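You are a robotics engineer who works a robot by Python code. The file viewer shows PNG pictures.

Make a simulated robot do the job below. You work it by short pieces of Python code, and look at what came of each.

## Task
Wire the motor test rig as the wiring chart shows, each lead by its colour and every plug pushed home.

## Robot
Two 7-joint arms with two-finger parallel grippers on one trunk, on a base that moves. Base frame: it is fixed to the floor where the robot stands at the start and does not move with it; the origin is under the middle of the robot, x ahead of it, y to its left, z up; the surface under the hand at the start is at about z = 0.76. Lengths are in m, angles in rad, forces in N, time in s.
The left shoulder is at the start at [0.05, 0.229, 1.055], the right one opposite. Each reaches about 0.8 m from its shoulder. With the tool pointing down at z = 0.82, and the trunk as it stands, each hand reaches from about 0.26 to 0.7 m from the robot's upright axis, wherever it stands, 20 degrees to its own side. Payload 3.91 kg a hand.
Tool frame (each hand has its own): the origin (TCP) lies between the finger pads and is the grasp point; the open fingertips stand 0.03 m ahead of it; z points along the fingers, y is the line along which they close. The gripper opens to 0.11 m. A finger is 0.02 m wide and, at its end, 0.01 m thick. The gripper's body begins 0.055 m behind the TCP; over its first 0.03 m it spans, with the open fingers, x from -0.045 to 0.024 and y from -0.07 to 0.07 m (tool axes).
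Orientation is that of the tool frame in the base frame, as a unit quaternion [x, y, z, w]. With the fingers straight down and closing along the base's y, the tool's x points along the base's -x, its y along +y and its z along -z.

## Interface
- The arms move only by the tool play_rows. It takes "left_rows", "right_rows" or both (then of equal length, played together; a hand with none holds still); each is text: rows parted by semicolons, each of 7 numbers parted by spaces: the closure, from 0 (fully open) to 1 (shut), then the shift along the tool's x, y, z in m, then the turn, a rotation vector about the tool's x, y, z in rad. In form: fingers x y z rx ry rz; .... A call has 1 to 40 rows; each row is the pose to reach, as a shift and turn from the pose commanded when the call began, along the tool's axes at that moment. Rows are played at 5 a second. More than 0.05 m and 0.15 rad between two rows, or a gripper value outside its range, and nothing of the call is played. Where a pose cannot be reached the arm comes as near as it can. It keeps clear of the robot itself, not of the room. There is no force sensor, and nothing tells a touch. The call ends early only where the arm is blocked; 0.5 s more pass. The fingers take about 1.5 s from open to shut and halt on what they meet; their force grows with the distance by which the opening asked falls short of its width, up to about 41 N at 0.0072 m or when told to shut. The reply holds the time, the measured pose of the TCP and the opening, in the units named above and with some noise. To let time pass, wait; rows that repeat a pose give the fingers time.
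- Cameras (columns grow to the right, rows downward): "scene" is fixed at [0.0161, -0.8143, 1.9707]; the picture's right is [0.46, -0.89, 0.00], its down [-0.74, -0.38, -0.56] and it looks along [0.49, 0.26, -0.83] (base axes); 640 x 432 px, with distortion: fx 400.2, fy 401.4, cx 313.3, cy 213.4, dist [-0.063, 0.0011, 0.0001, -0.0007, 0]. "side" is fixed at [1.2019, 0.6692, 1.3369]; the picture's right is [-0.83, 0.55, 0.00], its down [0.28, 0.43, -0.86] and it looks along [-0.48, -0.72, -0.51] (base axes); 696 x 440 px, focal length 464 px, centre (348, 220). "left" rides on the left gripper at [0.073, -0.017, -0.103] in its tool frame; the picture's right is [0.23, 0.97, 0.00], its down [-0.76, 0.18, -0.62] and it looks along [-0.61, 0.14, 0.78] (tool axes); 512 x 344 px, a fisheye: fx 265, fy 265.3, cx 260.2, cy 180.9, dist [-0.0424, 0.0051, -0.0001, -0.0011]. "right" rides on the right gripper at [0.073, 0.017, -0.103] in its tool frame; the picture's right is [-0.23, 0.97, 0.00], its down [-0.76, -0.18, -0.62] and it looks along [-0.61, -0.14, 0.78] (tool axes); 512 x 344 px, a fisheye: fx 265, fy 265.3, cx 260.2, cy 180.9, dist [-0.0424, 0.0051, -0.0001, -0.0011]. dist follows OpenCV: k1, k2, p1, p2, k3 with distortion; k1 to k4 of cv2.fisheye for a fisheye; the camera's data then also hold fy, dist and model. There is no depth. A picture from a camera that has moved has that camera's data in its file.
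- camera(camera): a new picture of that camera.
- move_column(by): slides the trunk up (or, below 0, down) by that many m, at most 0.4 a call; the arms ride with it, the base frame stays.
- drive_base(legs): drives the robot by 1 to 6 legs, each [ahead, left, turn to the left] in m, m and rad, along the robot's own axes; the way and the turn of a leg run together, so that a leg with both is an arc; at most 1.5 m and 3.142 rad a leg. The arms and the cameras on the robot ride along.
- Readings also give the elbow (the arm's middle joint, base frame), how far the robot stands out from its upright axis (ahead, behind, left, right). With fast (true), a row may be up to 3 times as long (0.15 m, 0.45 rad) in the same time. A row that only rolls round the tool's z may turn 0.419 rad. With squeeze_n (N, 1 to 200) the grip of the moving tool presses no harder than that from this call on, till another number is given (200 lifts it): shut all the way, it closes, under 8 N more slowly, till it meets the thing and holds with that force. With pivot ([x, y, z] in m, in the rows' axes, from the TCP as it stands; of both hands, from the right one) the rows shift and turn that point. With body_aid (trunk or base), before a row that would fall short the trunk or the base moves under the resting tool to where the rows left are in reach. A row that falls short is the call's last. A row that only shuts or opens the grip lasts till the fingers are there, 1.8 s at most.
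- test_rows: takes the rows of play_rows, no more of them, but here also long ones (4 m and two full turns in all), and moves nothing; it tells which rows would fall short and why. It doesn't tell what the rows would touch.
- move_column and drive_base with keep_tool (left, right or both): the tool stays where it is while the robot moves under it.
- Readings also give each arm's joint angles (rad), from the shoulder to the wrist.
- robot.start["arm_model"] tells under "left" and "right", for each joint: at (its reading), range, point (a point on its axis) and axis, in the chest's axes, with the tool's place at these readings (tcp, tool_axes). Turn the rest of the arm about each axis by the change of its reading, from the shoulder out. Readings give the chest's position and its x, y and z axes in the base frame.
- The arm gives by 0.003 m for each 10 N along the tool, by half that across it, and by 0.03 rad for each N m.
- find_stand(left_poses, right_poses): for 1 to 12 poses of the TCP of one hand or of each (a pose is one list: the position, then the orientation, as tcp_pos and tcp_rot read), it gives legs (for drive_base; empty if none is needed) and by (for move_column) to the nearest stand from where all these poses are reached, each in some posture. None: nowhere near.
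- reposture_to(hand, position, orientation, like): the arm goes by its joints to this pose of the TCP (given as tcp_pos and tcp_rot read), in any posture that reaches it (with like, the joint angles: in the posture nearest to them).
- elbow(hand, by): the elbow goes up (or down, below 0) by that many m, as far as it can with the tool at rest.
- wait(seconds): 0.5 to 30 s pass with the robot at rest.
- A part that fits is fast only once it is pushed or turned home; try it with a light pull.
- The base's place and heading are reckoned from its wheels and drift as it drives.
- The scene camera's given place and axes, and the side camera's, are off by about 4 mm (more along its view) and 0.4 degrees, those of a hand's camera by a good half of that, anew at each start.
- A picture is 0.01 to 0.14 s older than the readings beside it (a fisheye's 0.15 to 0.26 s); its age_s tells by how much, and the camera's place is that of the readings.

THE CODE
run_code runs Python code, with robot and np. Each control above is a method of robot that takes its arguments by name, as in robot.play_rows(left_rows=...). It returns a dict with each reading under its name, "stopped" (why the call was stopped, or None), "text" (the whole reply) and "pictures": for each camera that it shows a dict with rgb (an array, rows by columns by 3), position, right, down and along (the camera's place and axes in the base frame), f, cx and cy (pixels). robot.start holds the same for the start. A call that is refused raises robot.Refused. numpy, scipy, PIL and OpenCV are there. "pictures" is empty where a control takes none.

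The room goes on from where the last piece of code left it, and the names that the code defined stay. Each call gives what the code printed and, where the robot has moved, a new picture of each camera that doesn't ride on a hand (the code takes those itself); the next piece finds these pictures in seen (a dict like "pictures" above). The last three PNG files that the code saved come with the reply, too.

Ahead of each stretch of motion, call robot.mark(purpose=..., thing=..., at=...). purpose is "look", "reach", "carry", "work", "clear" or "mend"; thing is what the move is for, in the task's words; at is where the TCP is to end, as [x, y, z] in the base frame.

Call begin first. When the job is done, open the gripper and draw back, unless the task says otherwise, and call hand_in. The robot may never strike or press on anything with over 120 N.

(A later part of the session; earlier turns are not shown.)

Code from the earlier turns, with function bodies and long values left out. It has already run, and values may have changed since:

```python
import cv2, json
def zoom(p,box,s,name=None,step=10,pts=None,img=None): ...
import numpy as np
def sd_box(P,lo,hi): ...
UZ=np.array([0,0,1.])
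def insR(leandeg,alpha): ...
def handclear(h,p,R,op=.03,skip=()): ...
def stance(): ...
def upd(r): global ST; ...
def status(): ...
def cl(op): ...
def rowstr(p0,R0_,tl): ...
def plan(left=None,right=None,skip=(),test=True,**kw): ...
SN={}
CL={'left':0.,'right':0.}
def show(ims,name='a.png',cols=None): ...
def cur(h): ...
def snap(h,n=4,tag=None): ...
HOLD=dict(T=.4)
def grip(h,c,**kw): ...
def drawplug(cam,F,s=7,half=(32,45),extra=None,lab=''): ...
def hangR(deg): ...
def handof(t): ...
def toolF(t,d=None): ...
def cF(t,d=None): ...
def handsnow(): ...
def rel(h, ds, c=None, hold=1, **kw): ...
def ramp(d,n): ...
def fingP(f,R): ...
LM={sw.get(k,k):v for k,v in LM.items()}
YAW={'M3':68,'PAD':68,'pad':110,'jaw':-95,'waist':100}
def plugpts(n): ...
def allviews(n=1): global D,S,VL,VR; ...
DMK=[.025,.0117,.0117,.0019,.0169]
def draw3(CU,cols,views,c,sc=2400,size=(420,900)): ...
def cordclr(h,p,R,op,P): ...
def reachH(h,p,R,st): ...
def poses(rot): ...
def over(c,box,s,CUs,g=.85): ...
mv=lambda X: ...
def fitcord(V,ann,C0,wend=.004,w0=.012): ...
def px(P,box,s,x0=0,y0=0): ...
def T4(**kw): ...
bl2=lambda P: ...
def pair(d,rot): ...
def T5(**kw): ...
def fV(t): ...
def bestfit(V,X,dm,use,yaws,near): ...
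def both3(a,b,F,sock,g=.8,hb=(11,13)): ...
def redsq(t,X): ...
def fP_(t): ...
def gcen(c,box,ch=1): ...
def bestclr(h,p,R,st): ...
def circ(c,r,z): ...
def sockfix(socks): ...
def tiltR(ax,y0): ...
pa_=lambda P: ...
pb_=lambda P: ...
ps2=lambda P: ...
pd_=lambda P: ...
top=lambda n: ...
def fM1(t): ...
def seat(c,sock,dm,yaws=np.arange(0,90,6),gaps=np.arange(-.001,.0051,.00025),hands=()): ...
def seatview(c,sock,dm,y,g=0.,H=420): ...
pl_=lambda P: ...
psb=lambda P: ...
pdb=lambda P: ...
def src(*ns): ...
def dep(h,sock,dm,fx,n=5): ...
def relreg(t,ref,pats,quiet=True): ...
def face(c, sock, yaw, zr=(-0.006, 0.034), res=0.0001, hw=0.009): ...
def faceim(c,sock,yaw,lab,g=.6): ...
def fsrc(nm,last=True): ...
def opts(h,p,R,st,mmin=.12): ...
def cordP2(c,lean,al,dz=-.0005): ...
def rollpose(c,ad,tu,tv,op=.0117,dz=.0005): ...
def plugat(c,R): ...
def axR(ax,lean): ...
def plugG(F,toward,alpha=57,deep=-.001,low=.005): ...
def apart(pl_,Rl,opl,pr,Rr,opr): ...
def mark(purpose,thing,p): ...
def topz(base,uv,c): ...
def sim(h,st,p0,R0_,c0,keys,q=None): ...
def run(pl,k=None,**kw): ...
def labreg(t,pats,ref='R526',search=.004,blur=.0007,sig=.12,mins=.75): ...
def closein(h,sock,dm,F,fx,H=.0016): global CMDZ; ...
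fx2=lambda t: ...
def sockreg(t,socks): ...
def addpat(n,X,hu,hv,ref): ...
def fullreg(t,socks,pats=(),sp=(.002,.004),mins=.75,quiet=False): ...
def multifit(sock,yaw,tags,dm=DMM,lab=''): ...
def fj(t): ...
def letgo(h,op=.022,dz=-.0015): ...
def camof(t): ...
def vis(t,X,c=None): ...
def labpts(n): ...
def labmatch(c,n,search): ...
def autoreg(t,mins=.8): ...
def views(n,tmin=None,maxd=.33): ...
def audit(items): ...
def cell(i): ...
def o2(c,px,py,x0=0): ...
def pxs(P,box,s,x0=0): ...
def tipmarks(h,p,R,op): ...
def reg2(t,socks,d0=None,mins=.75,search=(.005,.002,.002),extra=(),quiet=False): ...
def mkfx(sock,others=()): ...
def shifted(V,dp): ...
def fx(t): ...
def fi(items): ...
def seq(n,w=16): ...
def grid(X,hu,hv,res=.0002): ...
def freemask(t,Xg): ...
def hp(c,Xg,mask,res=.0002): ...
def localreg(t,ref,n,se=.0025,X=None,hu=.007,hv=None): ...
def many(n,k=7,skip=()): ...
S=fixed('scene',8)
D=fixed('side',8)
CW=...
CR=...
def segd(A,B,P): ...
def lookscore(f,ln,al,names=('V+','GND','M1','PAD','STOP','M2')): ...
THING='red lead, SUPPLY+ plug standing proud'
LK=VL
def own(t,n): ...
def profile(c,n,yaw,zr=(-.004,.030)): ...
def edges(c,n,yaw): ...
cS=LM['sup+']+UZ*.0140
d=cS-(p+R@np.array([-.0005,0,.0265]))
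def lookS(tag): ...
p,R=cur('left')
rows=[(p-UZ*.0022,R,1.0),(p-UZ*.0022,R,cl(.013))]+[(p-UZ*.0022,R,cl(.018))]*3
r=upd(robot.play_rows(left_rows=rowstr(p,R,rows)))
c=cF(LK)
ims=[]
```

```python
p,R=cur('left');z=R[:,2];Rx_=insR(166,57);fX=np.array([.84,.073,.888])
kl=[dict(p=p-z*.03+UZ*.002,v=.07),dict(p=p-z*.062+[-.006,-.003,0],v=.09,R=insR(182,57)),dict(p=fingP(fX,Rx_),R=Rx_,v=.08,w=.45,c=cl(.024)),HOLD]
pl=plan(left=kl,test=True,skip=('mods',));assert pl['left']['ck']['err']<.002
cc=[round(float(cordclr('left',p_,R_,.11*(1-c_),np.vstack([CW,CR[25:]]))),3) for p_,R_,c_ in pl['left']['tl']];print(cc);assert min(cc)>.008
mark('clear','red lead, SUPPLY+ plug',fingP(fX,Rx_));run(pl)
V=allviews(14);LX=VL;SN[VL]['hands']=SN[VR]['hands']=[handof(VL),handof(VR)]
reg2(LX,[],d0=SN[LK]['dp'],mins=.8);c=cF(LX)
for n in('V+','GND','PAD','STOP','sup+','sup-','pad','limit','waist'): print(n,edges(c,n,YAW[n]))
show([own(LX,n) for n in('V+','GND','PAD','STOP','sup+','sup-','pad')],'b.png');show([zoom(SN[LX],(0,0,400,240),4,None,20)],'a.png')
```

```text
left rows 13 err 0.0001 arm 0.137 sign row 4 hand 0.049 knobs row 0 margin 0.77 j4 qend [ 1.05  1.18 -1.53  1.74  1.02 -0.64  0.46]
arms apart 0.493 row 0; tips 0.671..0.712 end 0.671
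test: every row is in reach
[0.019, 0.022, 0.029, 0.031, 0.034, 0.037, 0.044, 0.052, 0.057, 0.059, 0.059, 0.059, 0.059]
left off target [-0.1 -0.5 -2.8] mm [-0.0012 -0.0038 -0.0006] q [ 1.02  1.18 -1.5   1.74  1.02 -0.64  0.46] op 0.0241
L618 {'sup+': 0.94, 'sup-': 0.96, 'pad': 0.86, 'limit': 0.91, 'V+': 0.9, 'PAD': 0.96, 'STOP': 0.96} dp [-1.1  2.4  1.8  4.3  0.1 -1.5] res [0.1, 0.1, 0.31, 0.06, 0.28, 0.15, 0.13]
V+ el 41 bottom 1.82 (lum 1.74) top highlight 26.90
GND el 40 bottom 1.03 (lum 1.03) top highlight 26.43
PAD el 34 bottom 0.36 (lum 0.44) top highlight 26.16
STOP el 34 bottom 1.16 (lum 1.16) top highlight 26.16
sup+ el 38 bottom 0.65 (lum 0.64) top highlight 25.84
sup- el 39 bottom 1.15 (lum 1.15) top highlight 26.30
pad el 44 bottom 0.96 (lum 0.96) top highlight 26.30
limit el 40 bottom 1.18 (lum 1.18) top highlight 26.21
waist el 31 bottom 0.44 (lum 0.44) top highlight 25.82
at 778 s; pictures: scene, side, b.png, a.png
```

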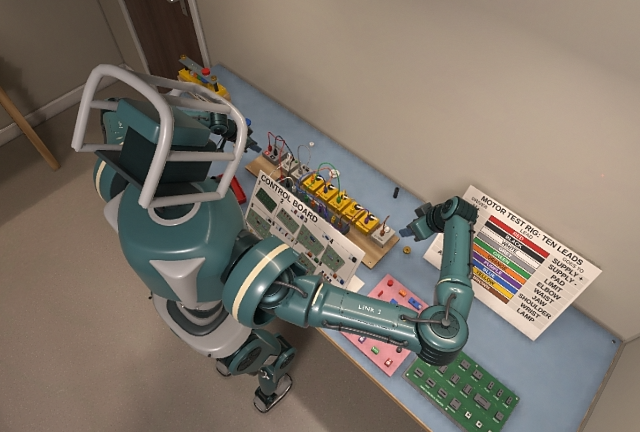

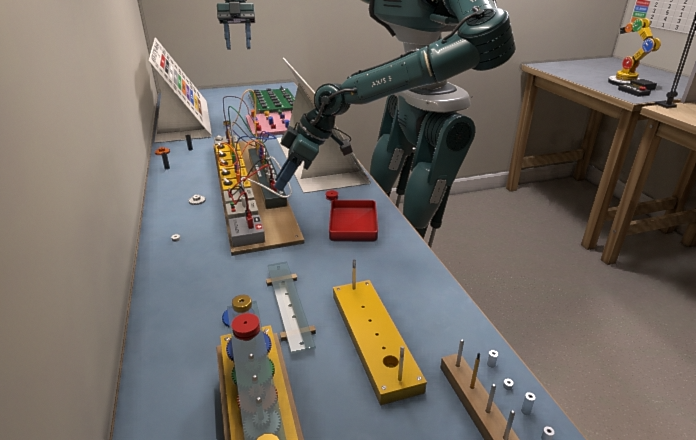

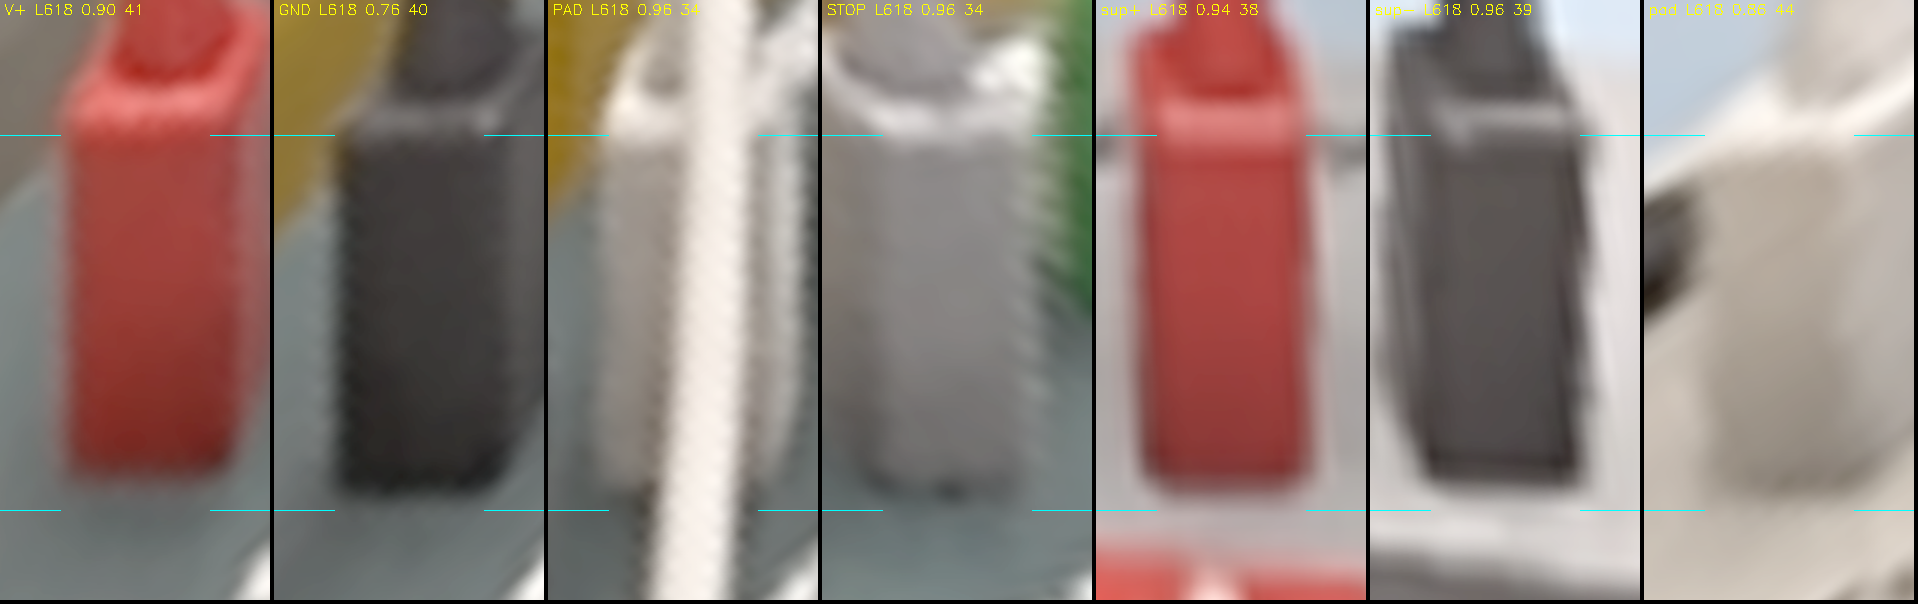

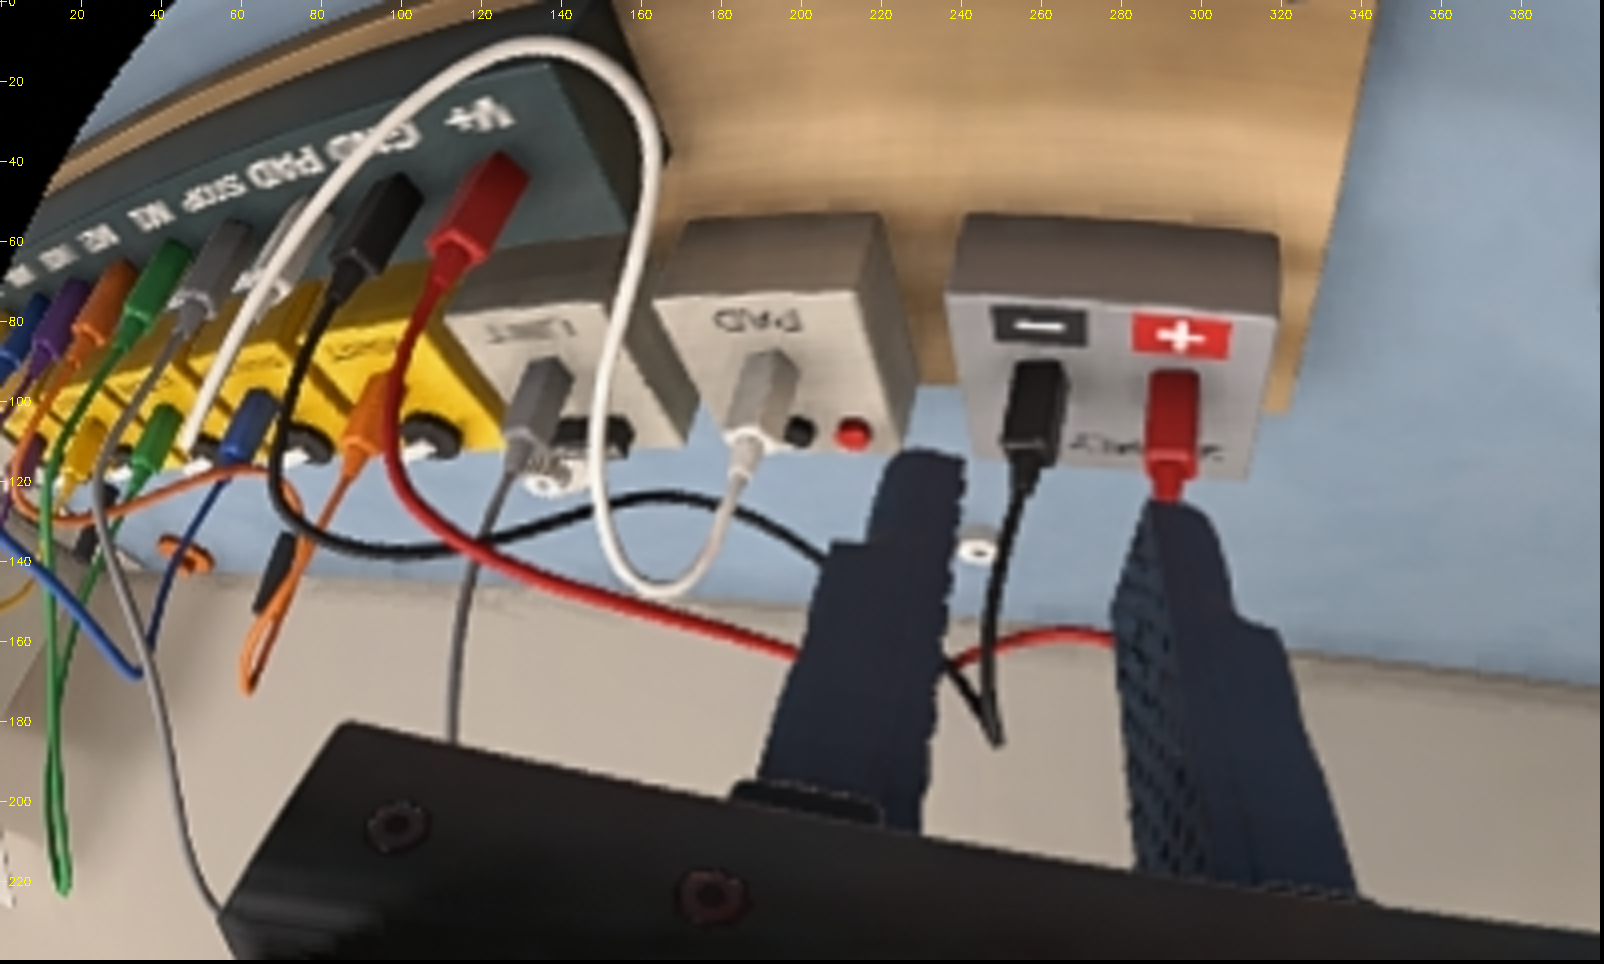

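```python
cV=LM['V+']+UZ*.0137;dpL=SN[LX]['dp'][:3].copy();cords=np.vstack([CW,CR[:-28]])
for al in(52,57,62):
    Rg=insR(112,al);pg=cV-Rg@np.array([-.0005,0,.0265]);Qp=(plugpts('GND')-pg)@Rg;Qp[:,1]=np.abs(Qp[:,1]);op=.019
    print(al,'GND',round(sd_box(Qp,[-.01,op/2,-.055],[.01,op/2+.016,.03]).min(),4),'red',round(cordclr('left',pg,Rg,op,CR[:-28]),4),'white',round(cordclr('left',pg,Rg,op,CW),4),handclear('left',pg,Rg,op,skip=('driver',))[:2],opts('left',pg,Rg,stance()))
Rg=insR(112,55);pg=cV-Rg@np.array([-.0005,0,.0265]);pre=pg-dpL-Rg[:,2]*.03
kl=[dict(p=fingP([.822,.04,.905],insR(138,56)),R=insR(138,56),v=.07,w=.55),dict(p=pre-Rg[:,2]*.045,R=Rg,v=.07,w=.55,c=cl(.019)),dict(p=pre,v=.06),HOLD]
pl=plan(left=kl,test=True,skip=('driver',))
print([round(float(cordclr('left',p_,R_,.11*(1-c_),cords)),3) for p_,R_,c_ in pl['left']['tl']])
show([over(cF(LX),(60,0,320,200),4,{'p':CW,'b':CR})],'a.png')
```

```text
52 GND 0.0131 red 0.0089 white 0.0042 (np.float64(0.03750489355095969), 'mods') (0.14, 1.11, [0.64, 0.78, -1.0, 1.33, 1.62, -0.9, -1.12])
57 GND 0.0128 red 0.0069 white 0.0059 (np.float64(0.03793687151322697), 'mods') (0.131, 0.35, [1.4, 0.75, -2.22, 1.36, 2.43, -0.44, -1.32])
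62 GND 0.0126 red 0.0054 white 0.0076 (np.float64(0.038264372419207604), 'mods') (0.119, 0.26, [1.47, 0.69, -2.31, 1.38, 2.32, -0.44, -1.14])
left rows 18 err 0.0002 arm 0.144 sign row 14 hand 0.058 mods row 15 margin 0.77 j4 qend [ 0.98  0.91 -1.49  1.42  1.84 -0.74 -1.06]
arms apart 0.496 row 14; tips 0.580..0.670 end 0.580
test: every row is in reach
[0.058, 0.059, 0.062, 0.064, 0.064, 0.063, 0.056, 0.044, 0.032, 0.024, 0.021, 0.019, 0.011, 0.01, 0.01, 0.01, 0.01, 0.01]
at 778 s; pictures: scene, side, a.png
```

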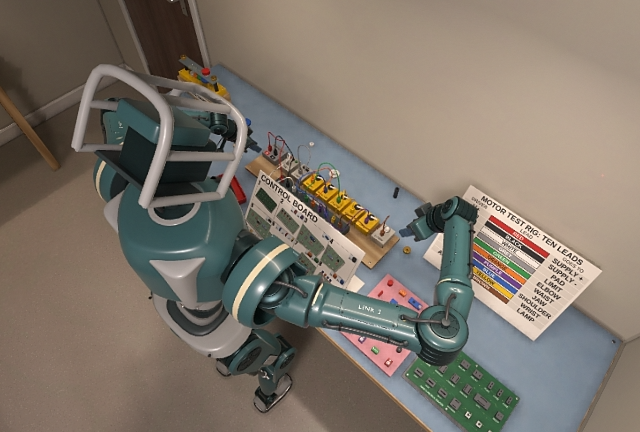

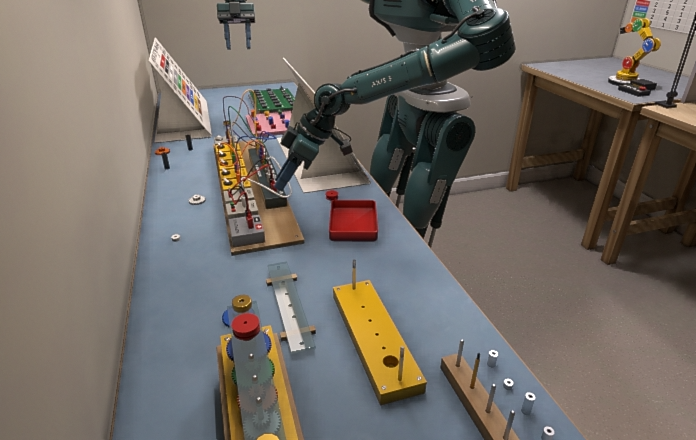

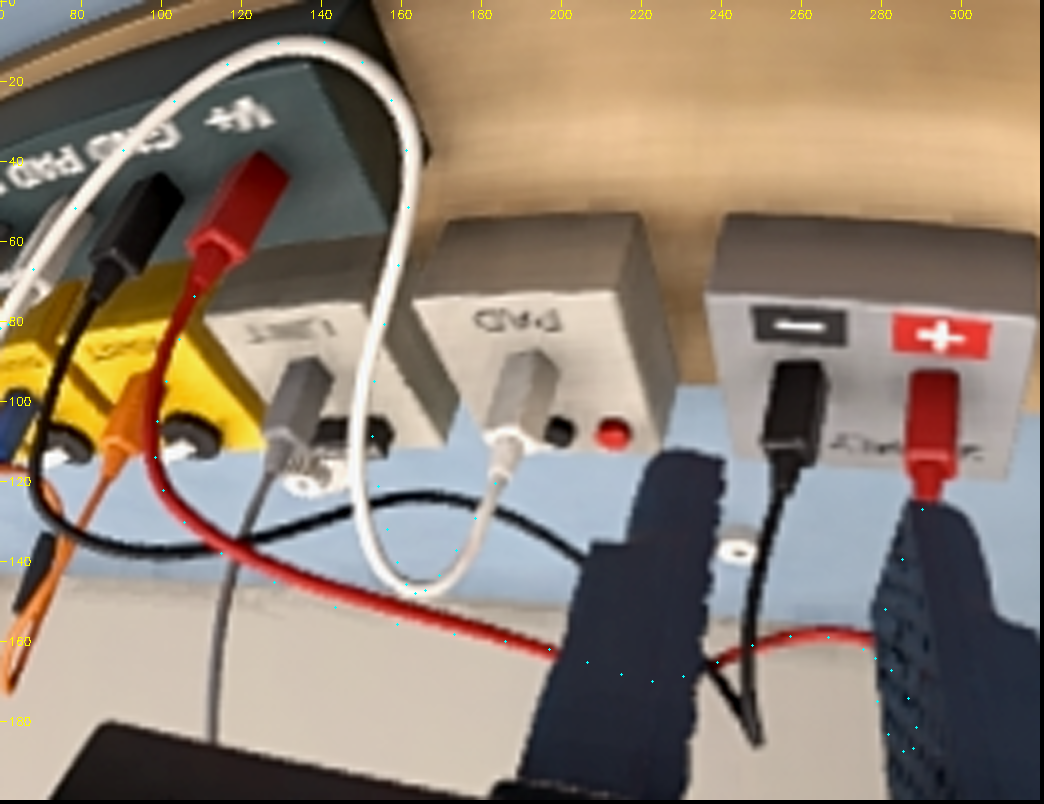

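```python
Rg=insR(112,57);pg=cV-Rg@np.array([-.0005,0,.0265]);pre=pg-dpL-Rg[:,2]*.03
kl=[dict(p=fingP([.822,.04,.905],insR(138,57)),R=insR(138,57),v=.07,w=.55),dict(p=pre-Rg[:,2]*.045,R=Rg,v=.07,w=.55,c=cl(.019)),dict(p=pre,v=.06),HOLD]
pl=plan(left=kl,test=False,skip=('driver',));assert pl['left']['ck']['err']<.002
PURP='mend';THING='red lead, V+ plug standing proud';mark('mend',THING,pg);run(pl)
snap('left',8,'LV1');SN['LV1']['hands']=handsnow();reg2('LV1',[],d0=SN[LX]['dp'],mins=.8)
p,R=toolF('LV1');print('plug centre in tool',(R.T@(cV-p)).round(4),edges(cF('LV1'),'V+',112))
Fs=dict(c=cV,R=hangR(112),dm=np.array(DMK),ax=-UZ)
show([drawplug(cF('LV1'),Fs,7,(50,42)),own('LV1','V+'),own('LV1','limit'),own('LV1','waist'),own('LV1','shoulder')],'a.png')
```

```text
left rows 18 err 0.0002 arm 0.138 sign row 15 hand 0.059 mods row 15 margin 0.77 j4 qend [ 1.01  0.91 -1.51  1.43  1.79 -0.75 -1.  ]
arms apart 0.496 row 15; tips 0.579..0.670 end 0.579
left off target [-0.1  0.3  2.2] mm [ 0.0008  0.0065 -0.0045] q [ 1.02  0.9  -1.53  1.42  1.81 -0.76 -1.02] op 0.0192
LV1 {'sup-': 0.98, 'pad': 0.91, 'V+': 0.95, 'M1': 0.96, 'M2': 0.95, 'M3': 0.96, 'M4': 0.94, 'M5': 0.97} dp [ 0.4  2.2 -0.7  0.5  0.8 -3.1] res [0.08, 0.34, 0.1, 0.12, 0.16, 0.19, 0.68, 0.24]
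plug centre in tool [-0.0005 -0.0008  0.056 ] el 37 bottom 1.58 (lum 1.53) top highlight 26.71
at 782 s; pictures: scene, side, a.png
```

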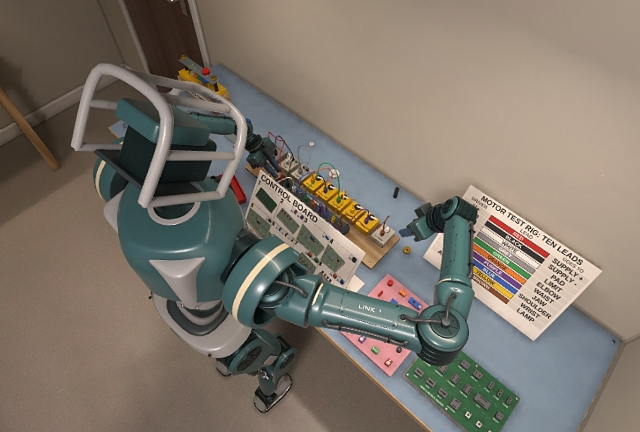

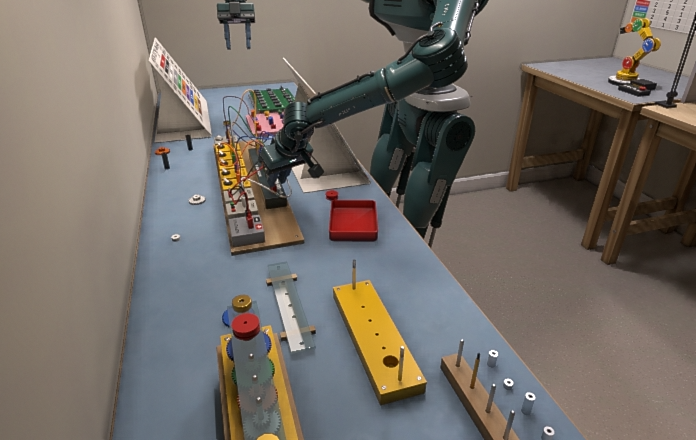

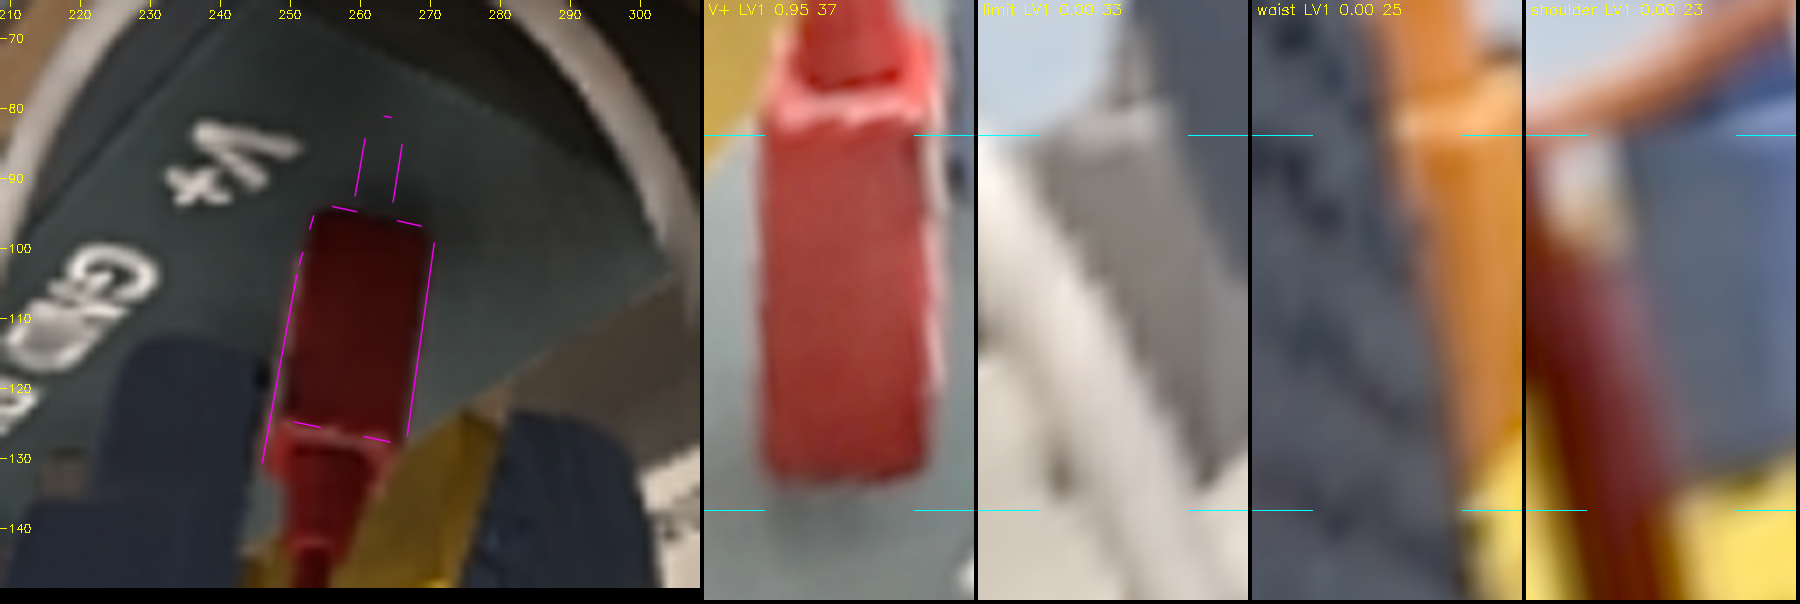

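```python
p,R=toolF('LV1');d=cV-(p+R@np.array([-.0005,0,.0265]))
rel('left',ramp(d,5),hold=1)
r=grip('left',1.0)
def lookV(tag):
    snap('left',6,tag);SN[tag]['hands']=handsnow();sc=localreg(tag,'LV1','V+',hu=.0065,hv=.011);print(tag,sc,edges(cF(tag),'V+',112));return faceim(cF(tag),'V+',112,tag)
ims=[lookV('LV2')]
assert .0095<r['left_opening']<.0125
rel('left',ramp([0,0,-.011],4),hold=2)
ims.append(lookV('LV3'));show(ims+[zoom(SN['LV3'],(150,40,380,220),3.3,None,20)],'a.png')
```

```text
left moved [  7.2 -15.1 -24.8] asked [  5.  -15.2 -24.8] op 0.0192 t 783.4
left opening 0.0105 t 783.9
LV2 (0.96, 0.82) el 34 bottom 1.68 (lum -0.61) top highlight 26.65
left moved [ 0.8 -0.6 -0.1] asked [  0.   0. -11.] op 0.0106 t 785.2
LV3 (0.95, 0.77) el 33 bottom 0.98 (lum 1.00) top highlight 25.45
at 785 s; pictures: scene, side, a.png
```

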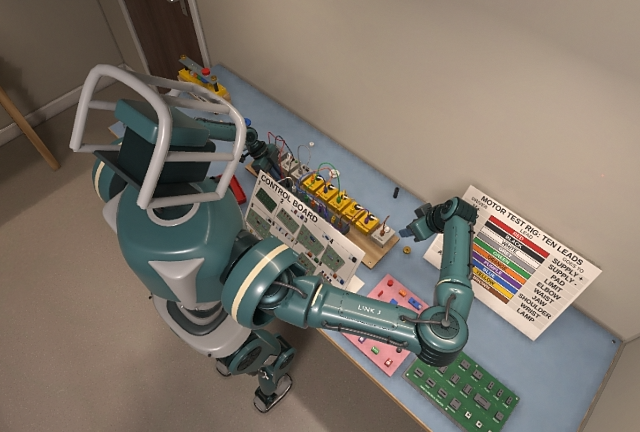

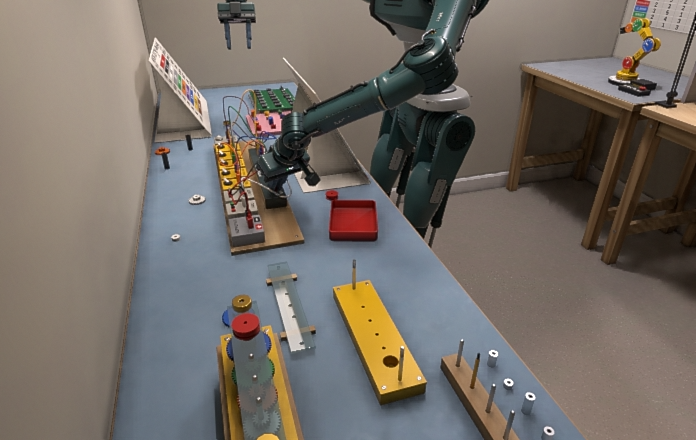

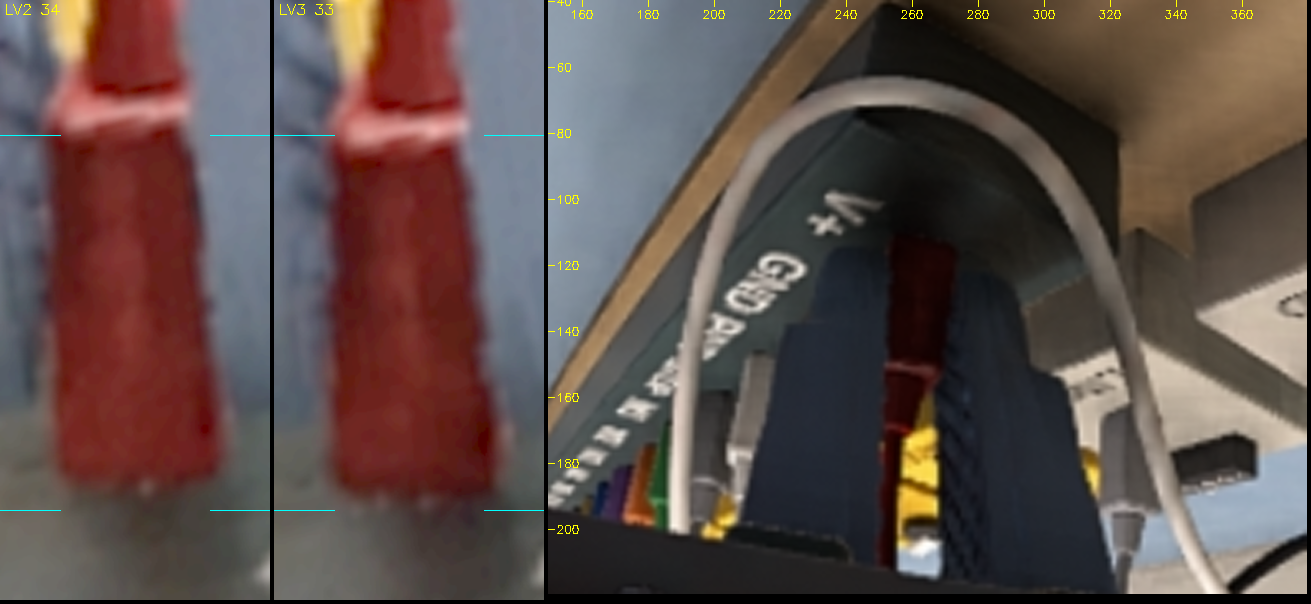

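```python
PURP=None;mark('work','red lead, V+ plug, light pull',cur('left')[0])
rel('left',ramp([0,0,.0118],4),hold=2)
ims=[lookV('LV4')]
p,R=cur('left');mark('clear','red lead, V+ plug',p-R[:,2]*.12)
rows=[(p-UZ*.002,R,1.0),(p-UZ*.002,R,cl(.013))]+[(p-UZ*.002,R,cl(.018))]*3
r=upd(robot.play_rows(left_rows=rowstr(p,R,rows)));CL['left']=cl(.018);print(r['left_opening'],r['stopped'])
ims.append(lookV('LV5'));show(ims+[zoom(SN['LV5'],(150,40,380,220),3.3,None,20)],'a.png')
ims=[]
for n,t in(('shoulder','R516'),('shoulder','R601'),('shoulder',LX),('elbow','R516'),('elbow','R602'),('elbow','RAUX'),('elbow',LX)):
    reg2(t,[],d0=SN[t]['dp'],mins=.8,search=(.002,.002),quiet=True);print(n,t,int(SN[t]['clock']),edges(cF(t),n,YAW[n]));ims.append(own(t,n))
show(ims,'b.png')
for n,t in(('shoulder','R411'),('elbow','R505'),('jaw','R602'),('jaw','R611'),('wrist','R602'),('waist','L117'),('waist',LK)): print(n,t,int(SN[t]['clock']),edges(cF(t),n,YAW[n]))
```

```text
left moved [-0.1 -0.2  0.1] asked [ 0.   0.  11.8] op 0.0106 t 786.5
LV4 (0.95, 0.77) el 33 bottom 1.00 (lum 0.99) top highlight 25.57
0.0182 None
LV5 (0.94, 0.59) el 33 bottom 0.76 (lum 0.74) top highlight 25.69
shoulder R516 545 el 35 bottom 0.86 (lum 0.86) top highlight 23.62
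shoulder R601 731 el 32 bottom 1.38 (lum 1.39) top highlight 25.17
shoulder L618 778 el 31 bottom 0.73 (lum 0.72) top highlight 28.72
elbow R516 545 el 36 bottom 0.80 (lum 0.77) top highlight 25.77
elbow R602 734 el 25 bottom 0.79 (lum 0.77) top highlight 25.35
elbow RAUX 740 el 22 bottom 0.25 (lum 0.16) top highlight 24.99
elbow L618 778 el 26 bottom 0.22 (lum 0.21) top highlight 25.53
shoulder R411 223 el 31 bottom 1.10 (lum 1.11) top highlight 26.25
elbow R505 513 el 27 bottom 0.73 (lum 0.72) top highlight 25.61
jaw R602 734 el 47 bottom 1.06 (lum 1.08) top highlight 26.10
jaw R611 752 el 31 bottom 0.80 (lum 0.83) top highlight 25.18
wrist R602 734 el 34 bottom 0.61 (lum 0.62) top highlight 25.56
waist L117 171 el 34 bottom 0.99 (lum 0.99) top highlight 25.97
waist L617 765 el 28 bottom 0.59 (lum 0.60) top highlight 26.60
at 788 s; pictures: scene, side, a.png, b.png
```

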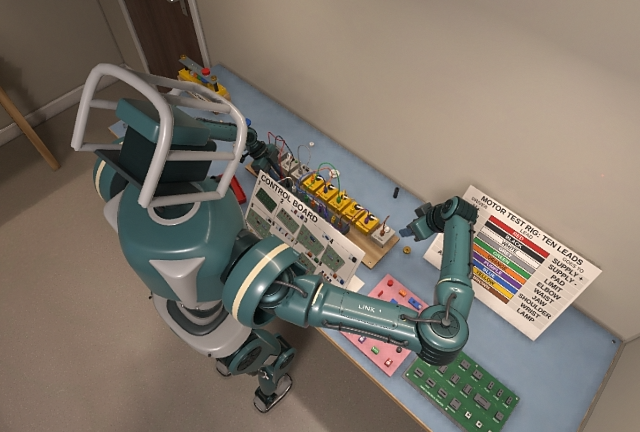

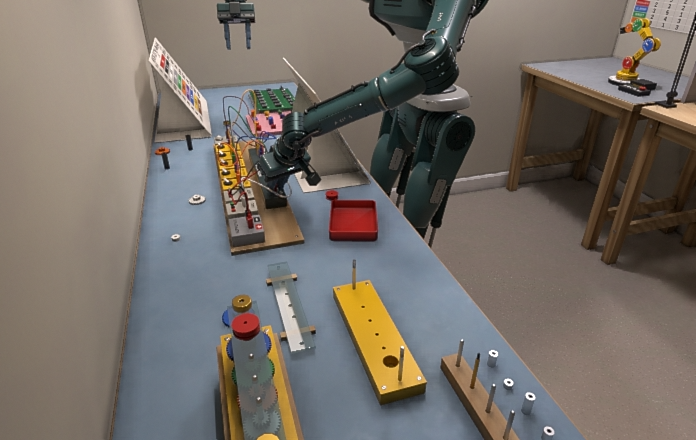

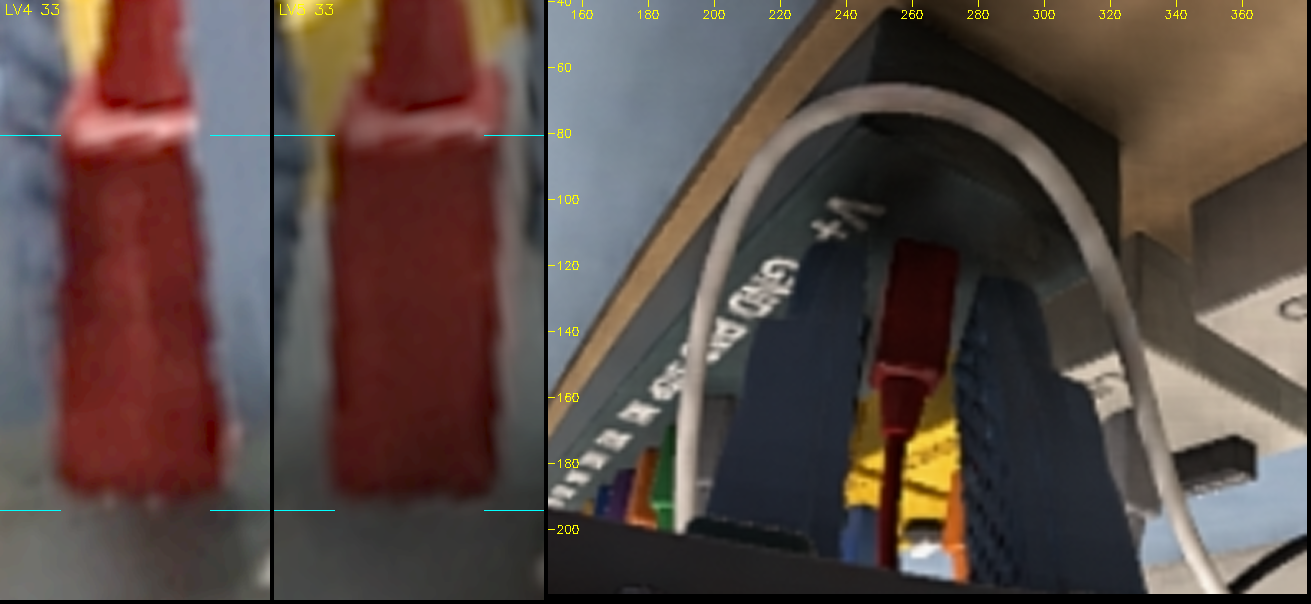

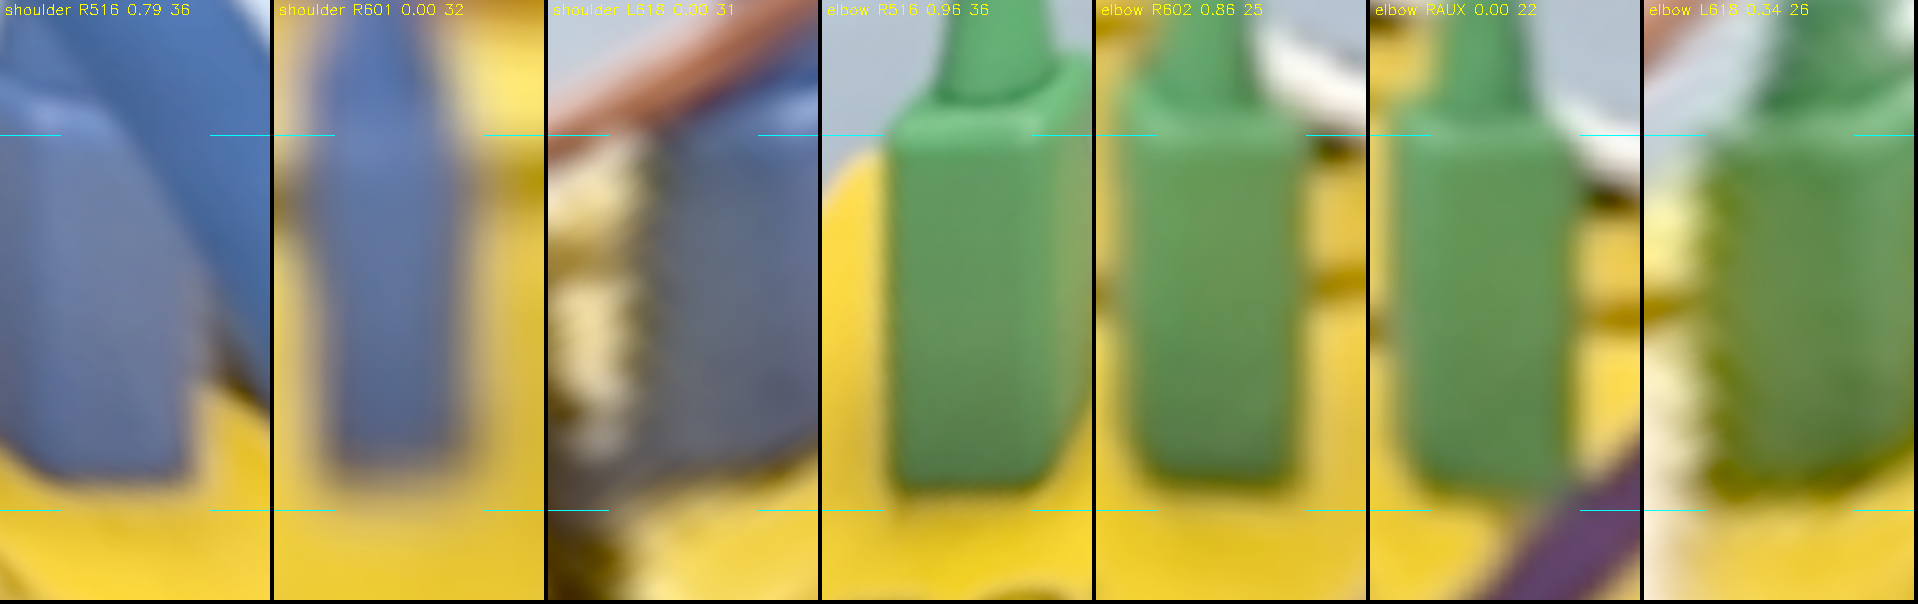

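```python
p,R=cur('left');z=R[:,2];Re=insR(112,72);fE=np.array([.775,.115,1.05])
kl=[dict(p=p-z*.03+UZ*.002,v=.07),dict(p=p-z*.11+UZ*.006,v=.14,c=cl(.022)),dict(p=fingP(fE,Re),R=Re,v=.14,c=0.),HOLD,HOLD]
pr,Rr_=cur('right');kr=[dict(T=.8),dict(p=pr+[-.03,0,.035],v=.04,c=0.)]
pl=plan(left=kl,right=kr,test=True,skip=('driver',));assert max(pl[x]['ck']['err'] for x in pl)<.002
cc=[round(float(cordclr('left',p_,R_,.11*(1-c_),cords)),3) for p_,R_,c_ in pl['left']['tl']];print(cc);assert min(cc)>.003
mark('clear','motor test rig',fingP(fE,Re));run(pl);status()
V=allviews(10);LE=VL;SN[VL]['hands']=SN[VR]['hands']=[handof(VL),handof(VR)]
show([zoom(S,(240,110,420,265),5,None,0),zoom(D,(195,75,325,255),4.3,None,0)],'a.png')
show([zoom(SN[VL],(130,0,400,220),3.4,None,0),zoom(SN[VR],(130,0,400,220),3.4,None,0)],'b.png')
show([zoom(S,(420,180,610,345),5,None,0)],'c.png')
```

```text
left rows 19 err 0.0002 arm 0.131 sign row 0 hand 0.039 mods row 0 margin 0.59 j6 qend [ 1.42  1.31 -1.39  1.67  1.78 -1.41 -0.93]
right rows 19 err 0.0002 arm 0.228 sign row 0 hand 0.088 sign row 10 margin 0.65 j3 qend [ 1.89  1.35 -1.88  1.81  2.02 -1.25 -0.94]
arms apart 0.492 row 0; tips 0.576..0.697 end 0.697
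test: every row is in reach
[0.007, 0.008, 0.011, 0.013, 0.017, 0.026, 0.05, 0.075, 0.101, 0.12, 0.136, 0.156, 0.174, 0.182, 0.182, 0.182, 0.182, 0.182, 0.182]
left off target [-0.5 -0.8 -0.7] mm [-0.0002 -0.0018  0.0047] q [ 1.43  1.31 -1.41  1.67  1.79 -1.41 -0.93] op 0.1097
right off target [-0.4  2.1  0.6] mm [-0.0069  0.0045 -0.0019] q [ 1.88  1.35 -1.86  1.81  2.02 -1.26 -0.92] op 0.1095
t 791.7 stance [ 0.3492 -0.2938  0.0785  1.2597]
left p [0.7711 0.1228 1.0778] z [ 0.119 -0.286 -0.951] x [-0.36  0.88 -0.31] op 0.1097 q [ 1.43  1.31 -1.41  1.67  1.79 -1.41 -0.93] armclr 0.312 sign
right p [ 0.8089 -0.5881  1.1122] z [ 0.081  0.454 -0.887] x [-0.157 -0.873 -0.462] op 0.1095 q [ 1.88  1.35 -1.86  1.81  2.02 -1.26 -0.92] armclr 0.244 sign
at 792 s; pictures: scene, side, a.png, b.png, c.png
```

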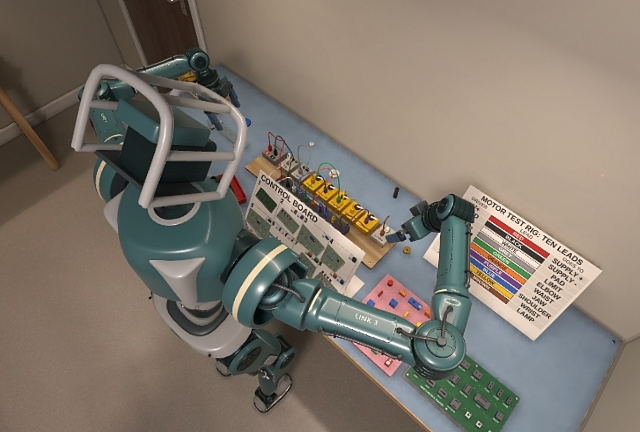

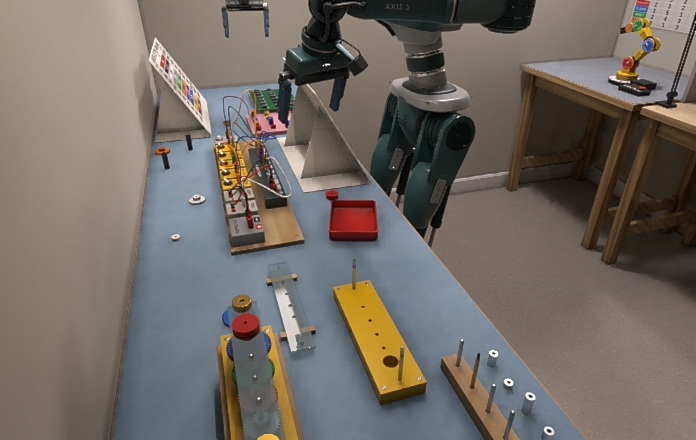

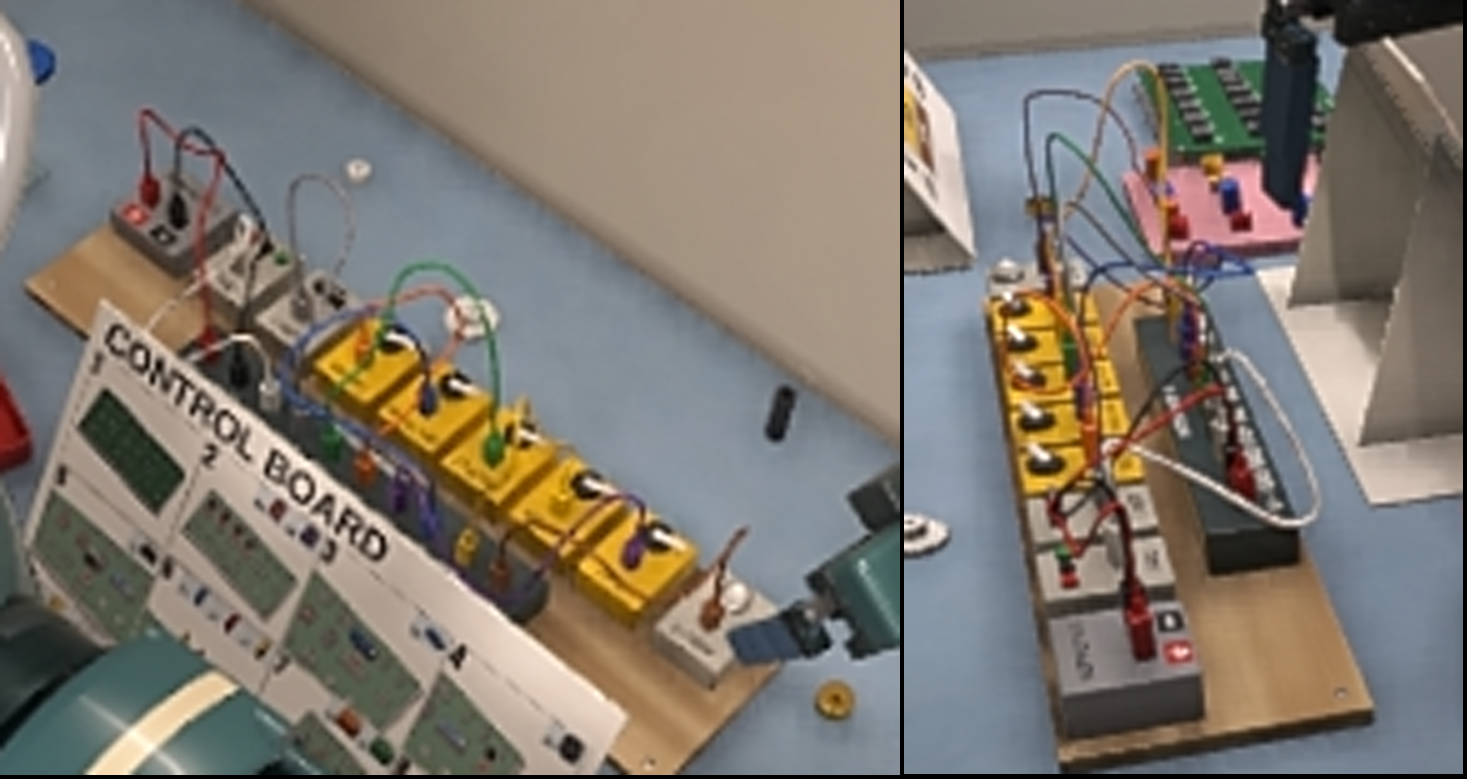

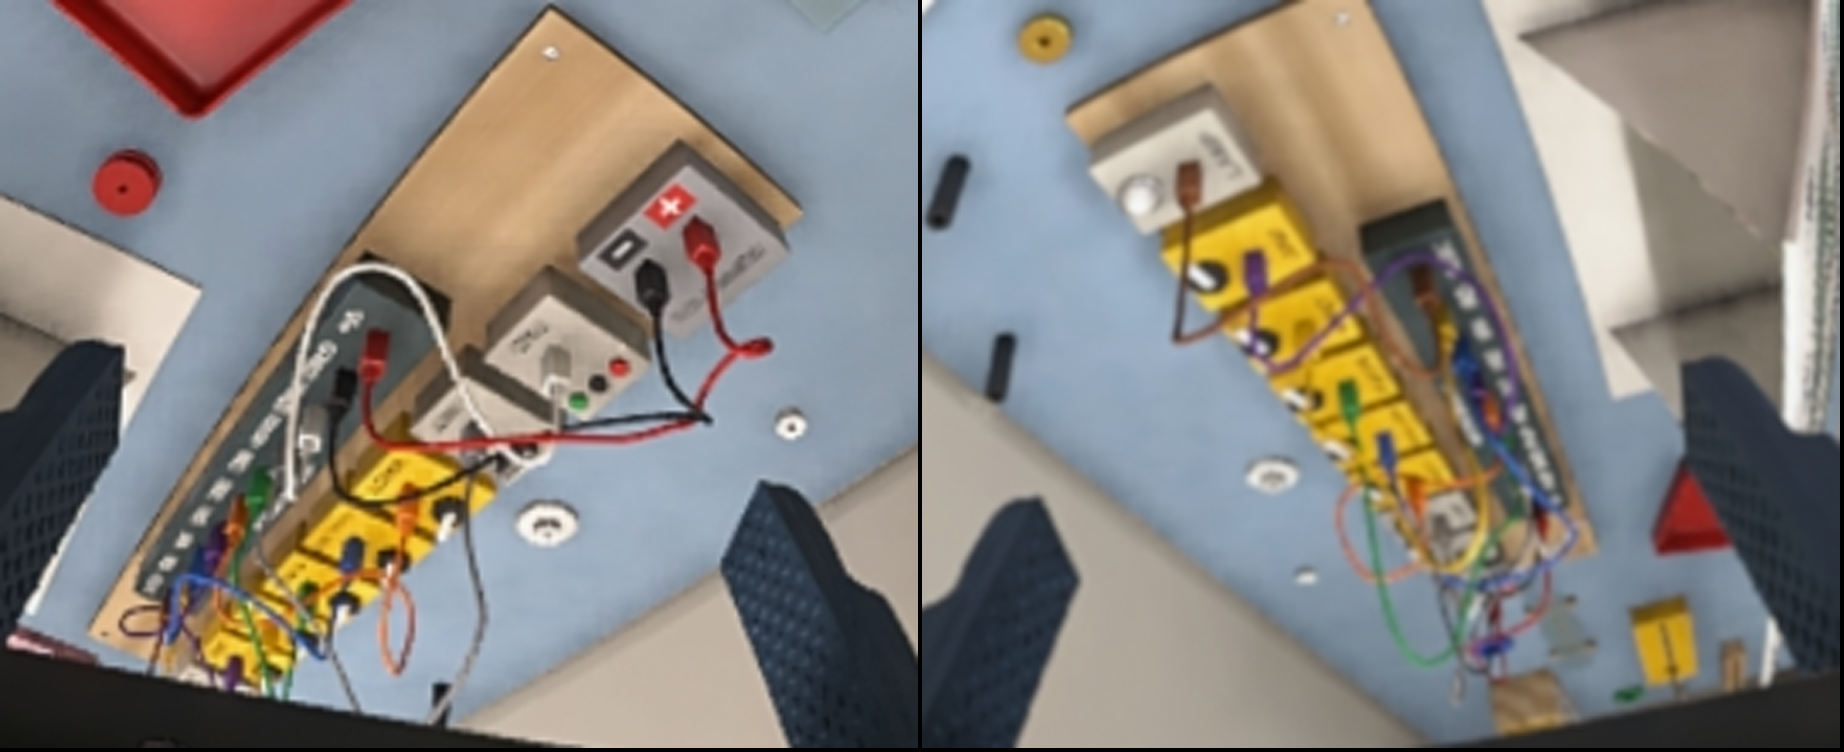

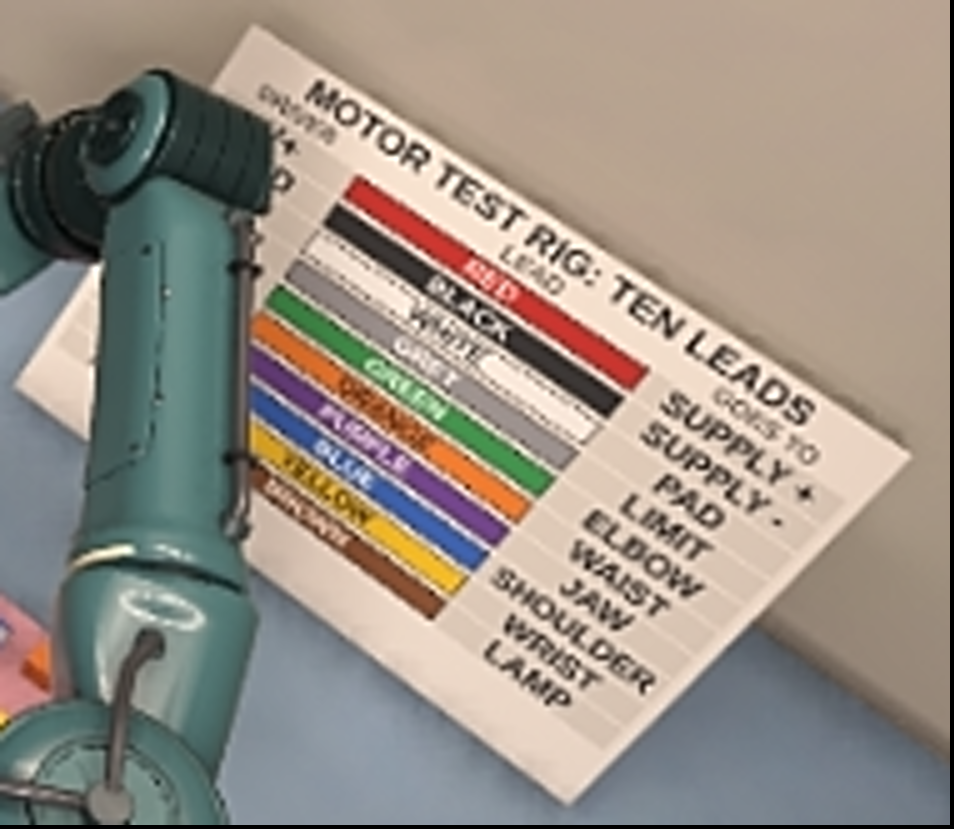

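```python
P0=robot.start['pictures']
def pairim(a,b,s): return [cv2.resize(np.ascontiguousarray(x),None,fx=s,fy=s,interpolation=cv2.INTER_CUBIC) for x in(a,b)]
a0=np.array(P0['side']['rgb']).astype(np.uint8);a1=np.array(D['rgb']).astype(np.uint8)
show(pairim(a0[60:440,130:600],a1[60:440,130:600],2),'a.png')
b0=np.array(P0['scene']['rgb']).astype(np.uint8);b1=np.array(S['rgb']).astype(np.uint8)
show(pairim(b0[50:432,150:630],b1[50:432,150:630],2),'b.png')
```

```text
at 792 s; pictures: a.png, b.png
```

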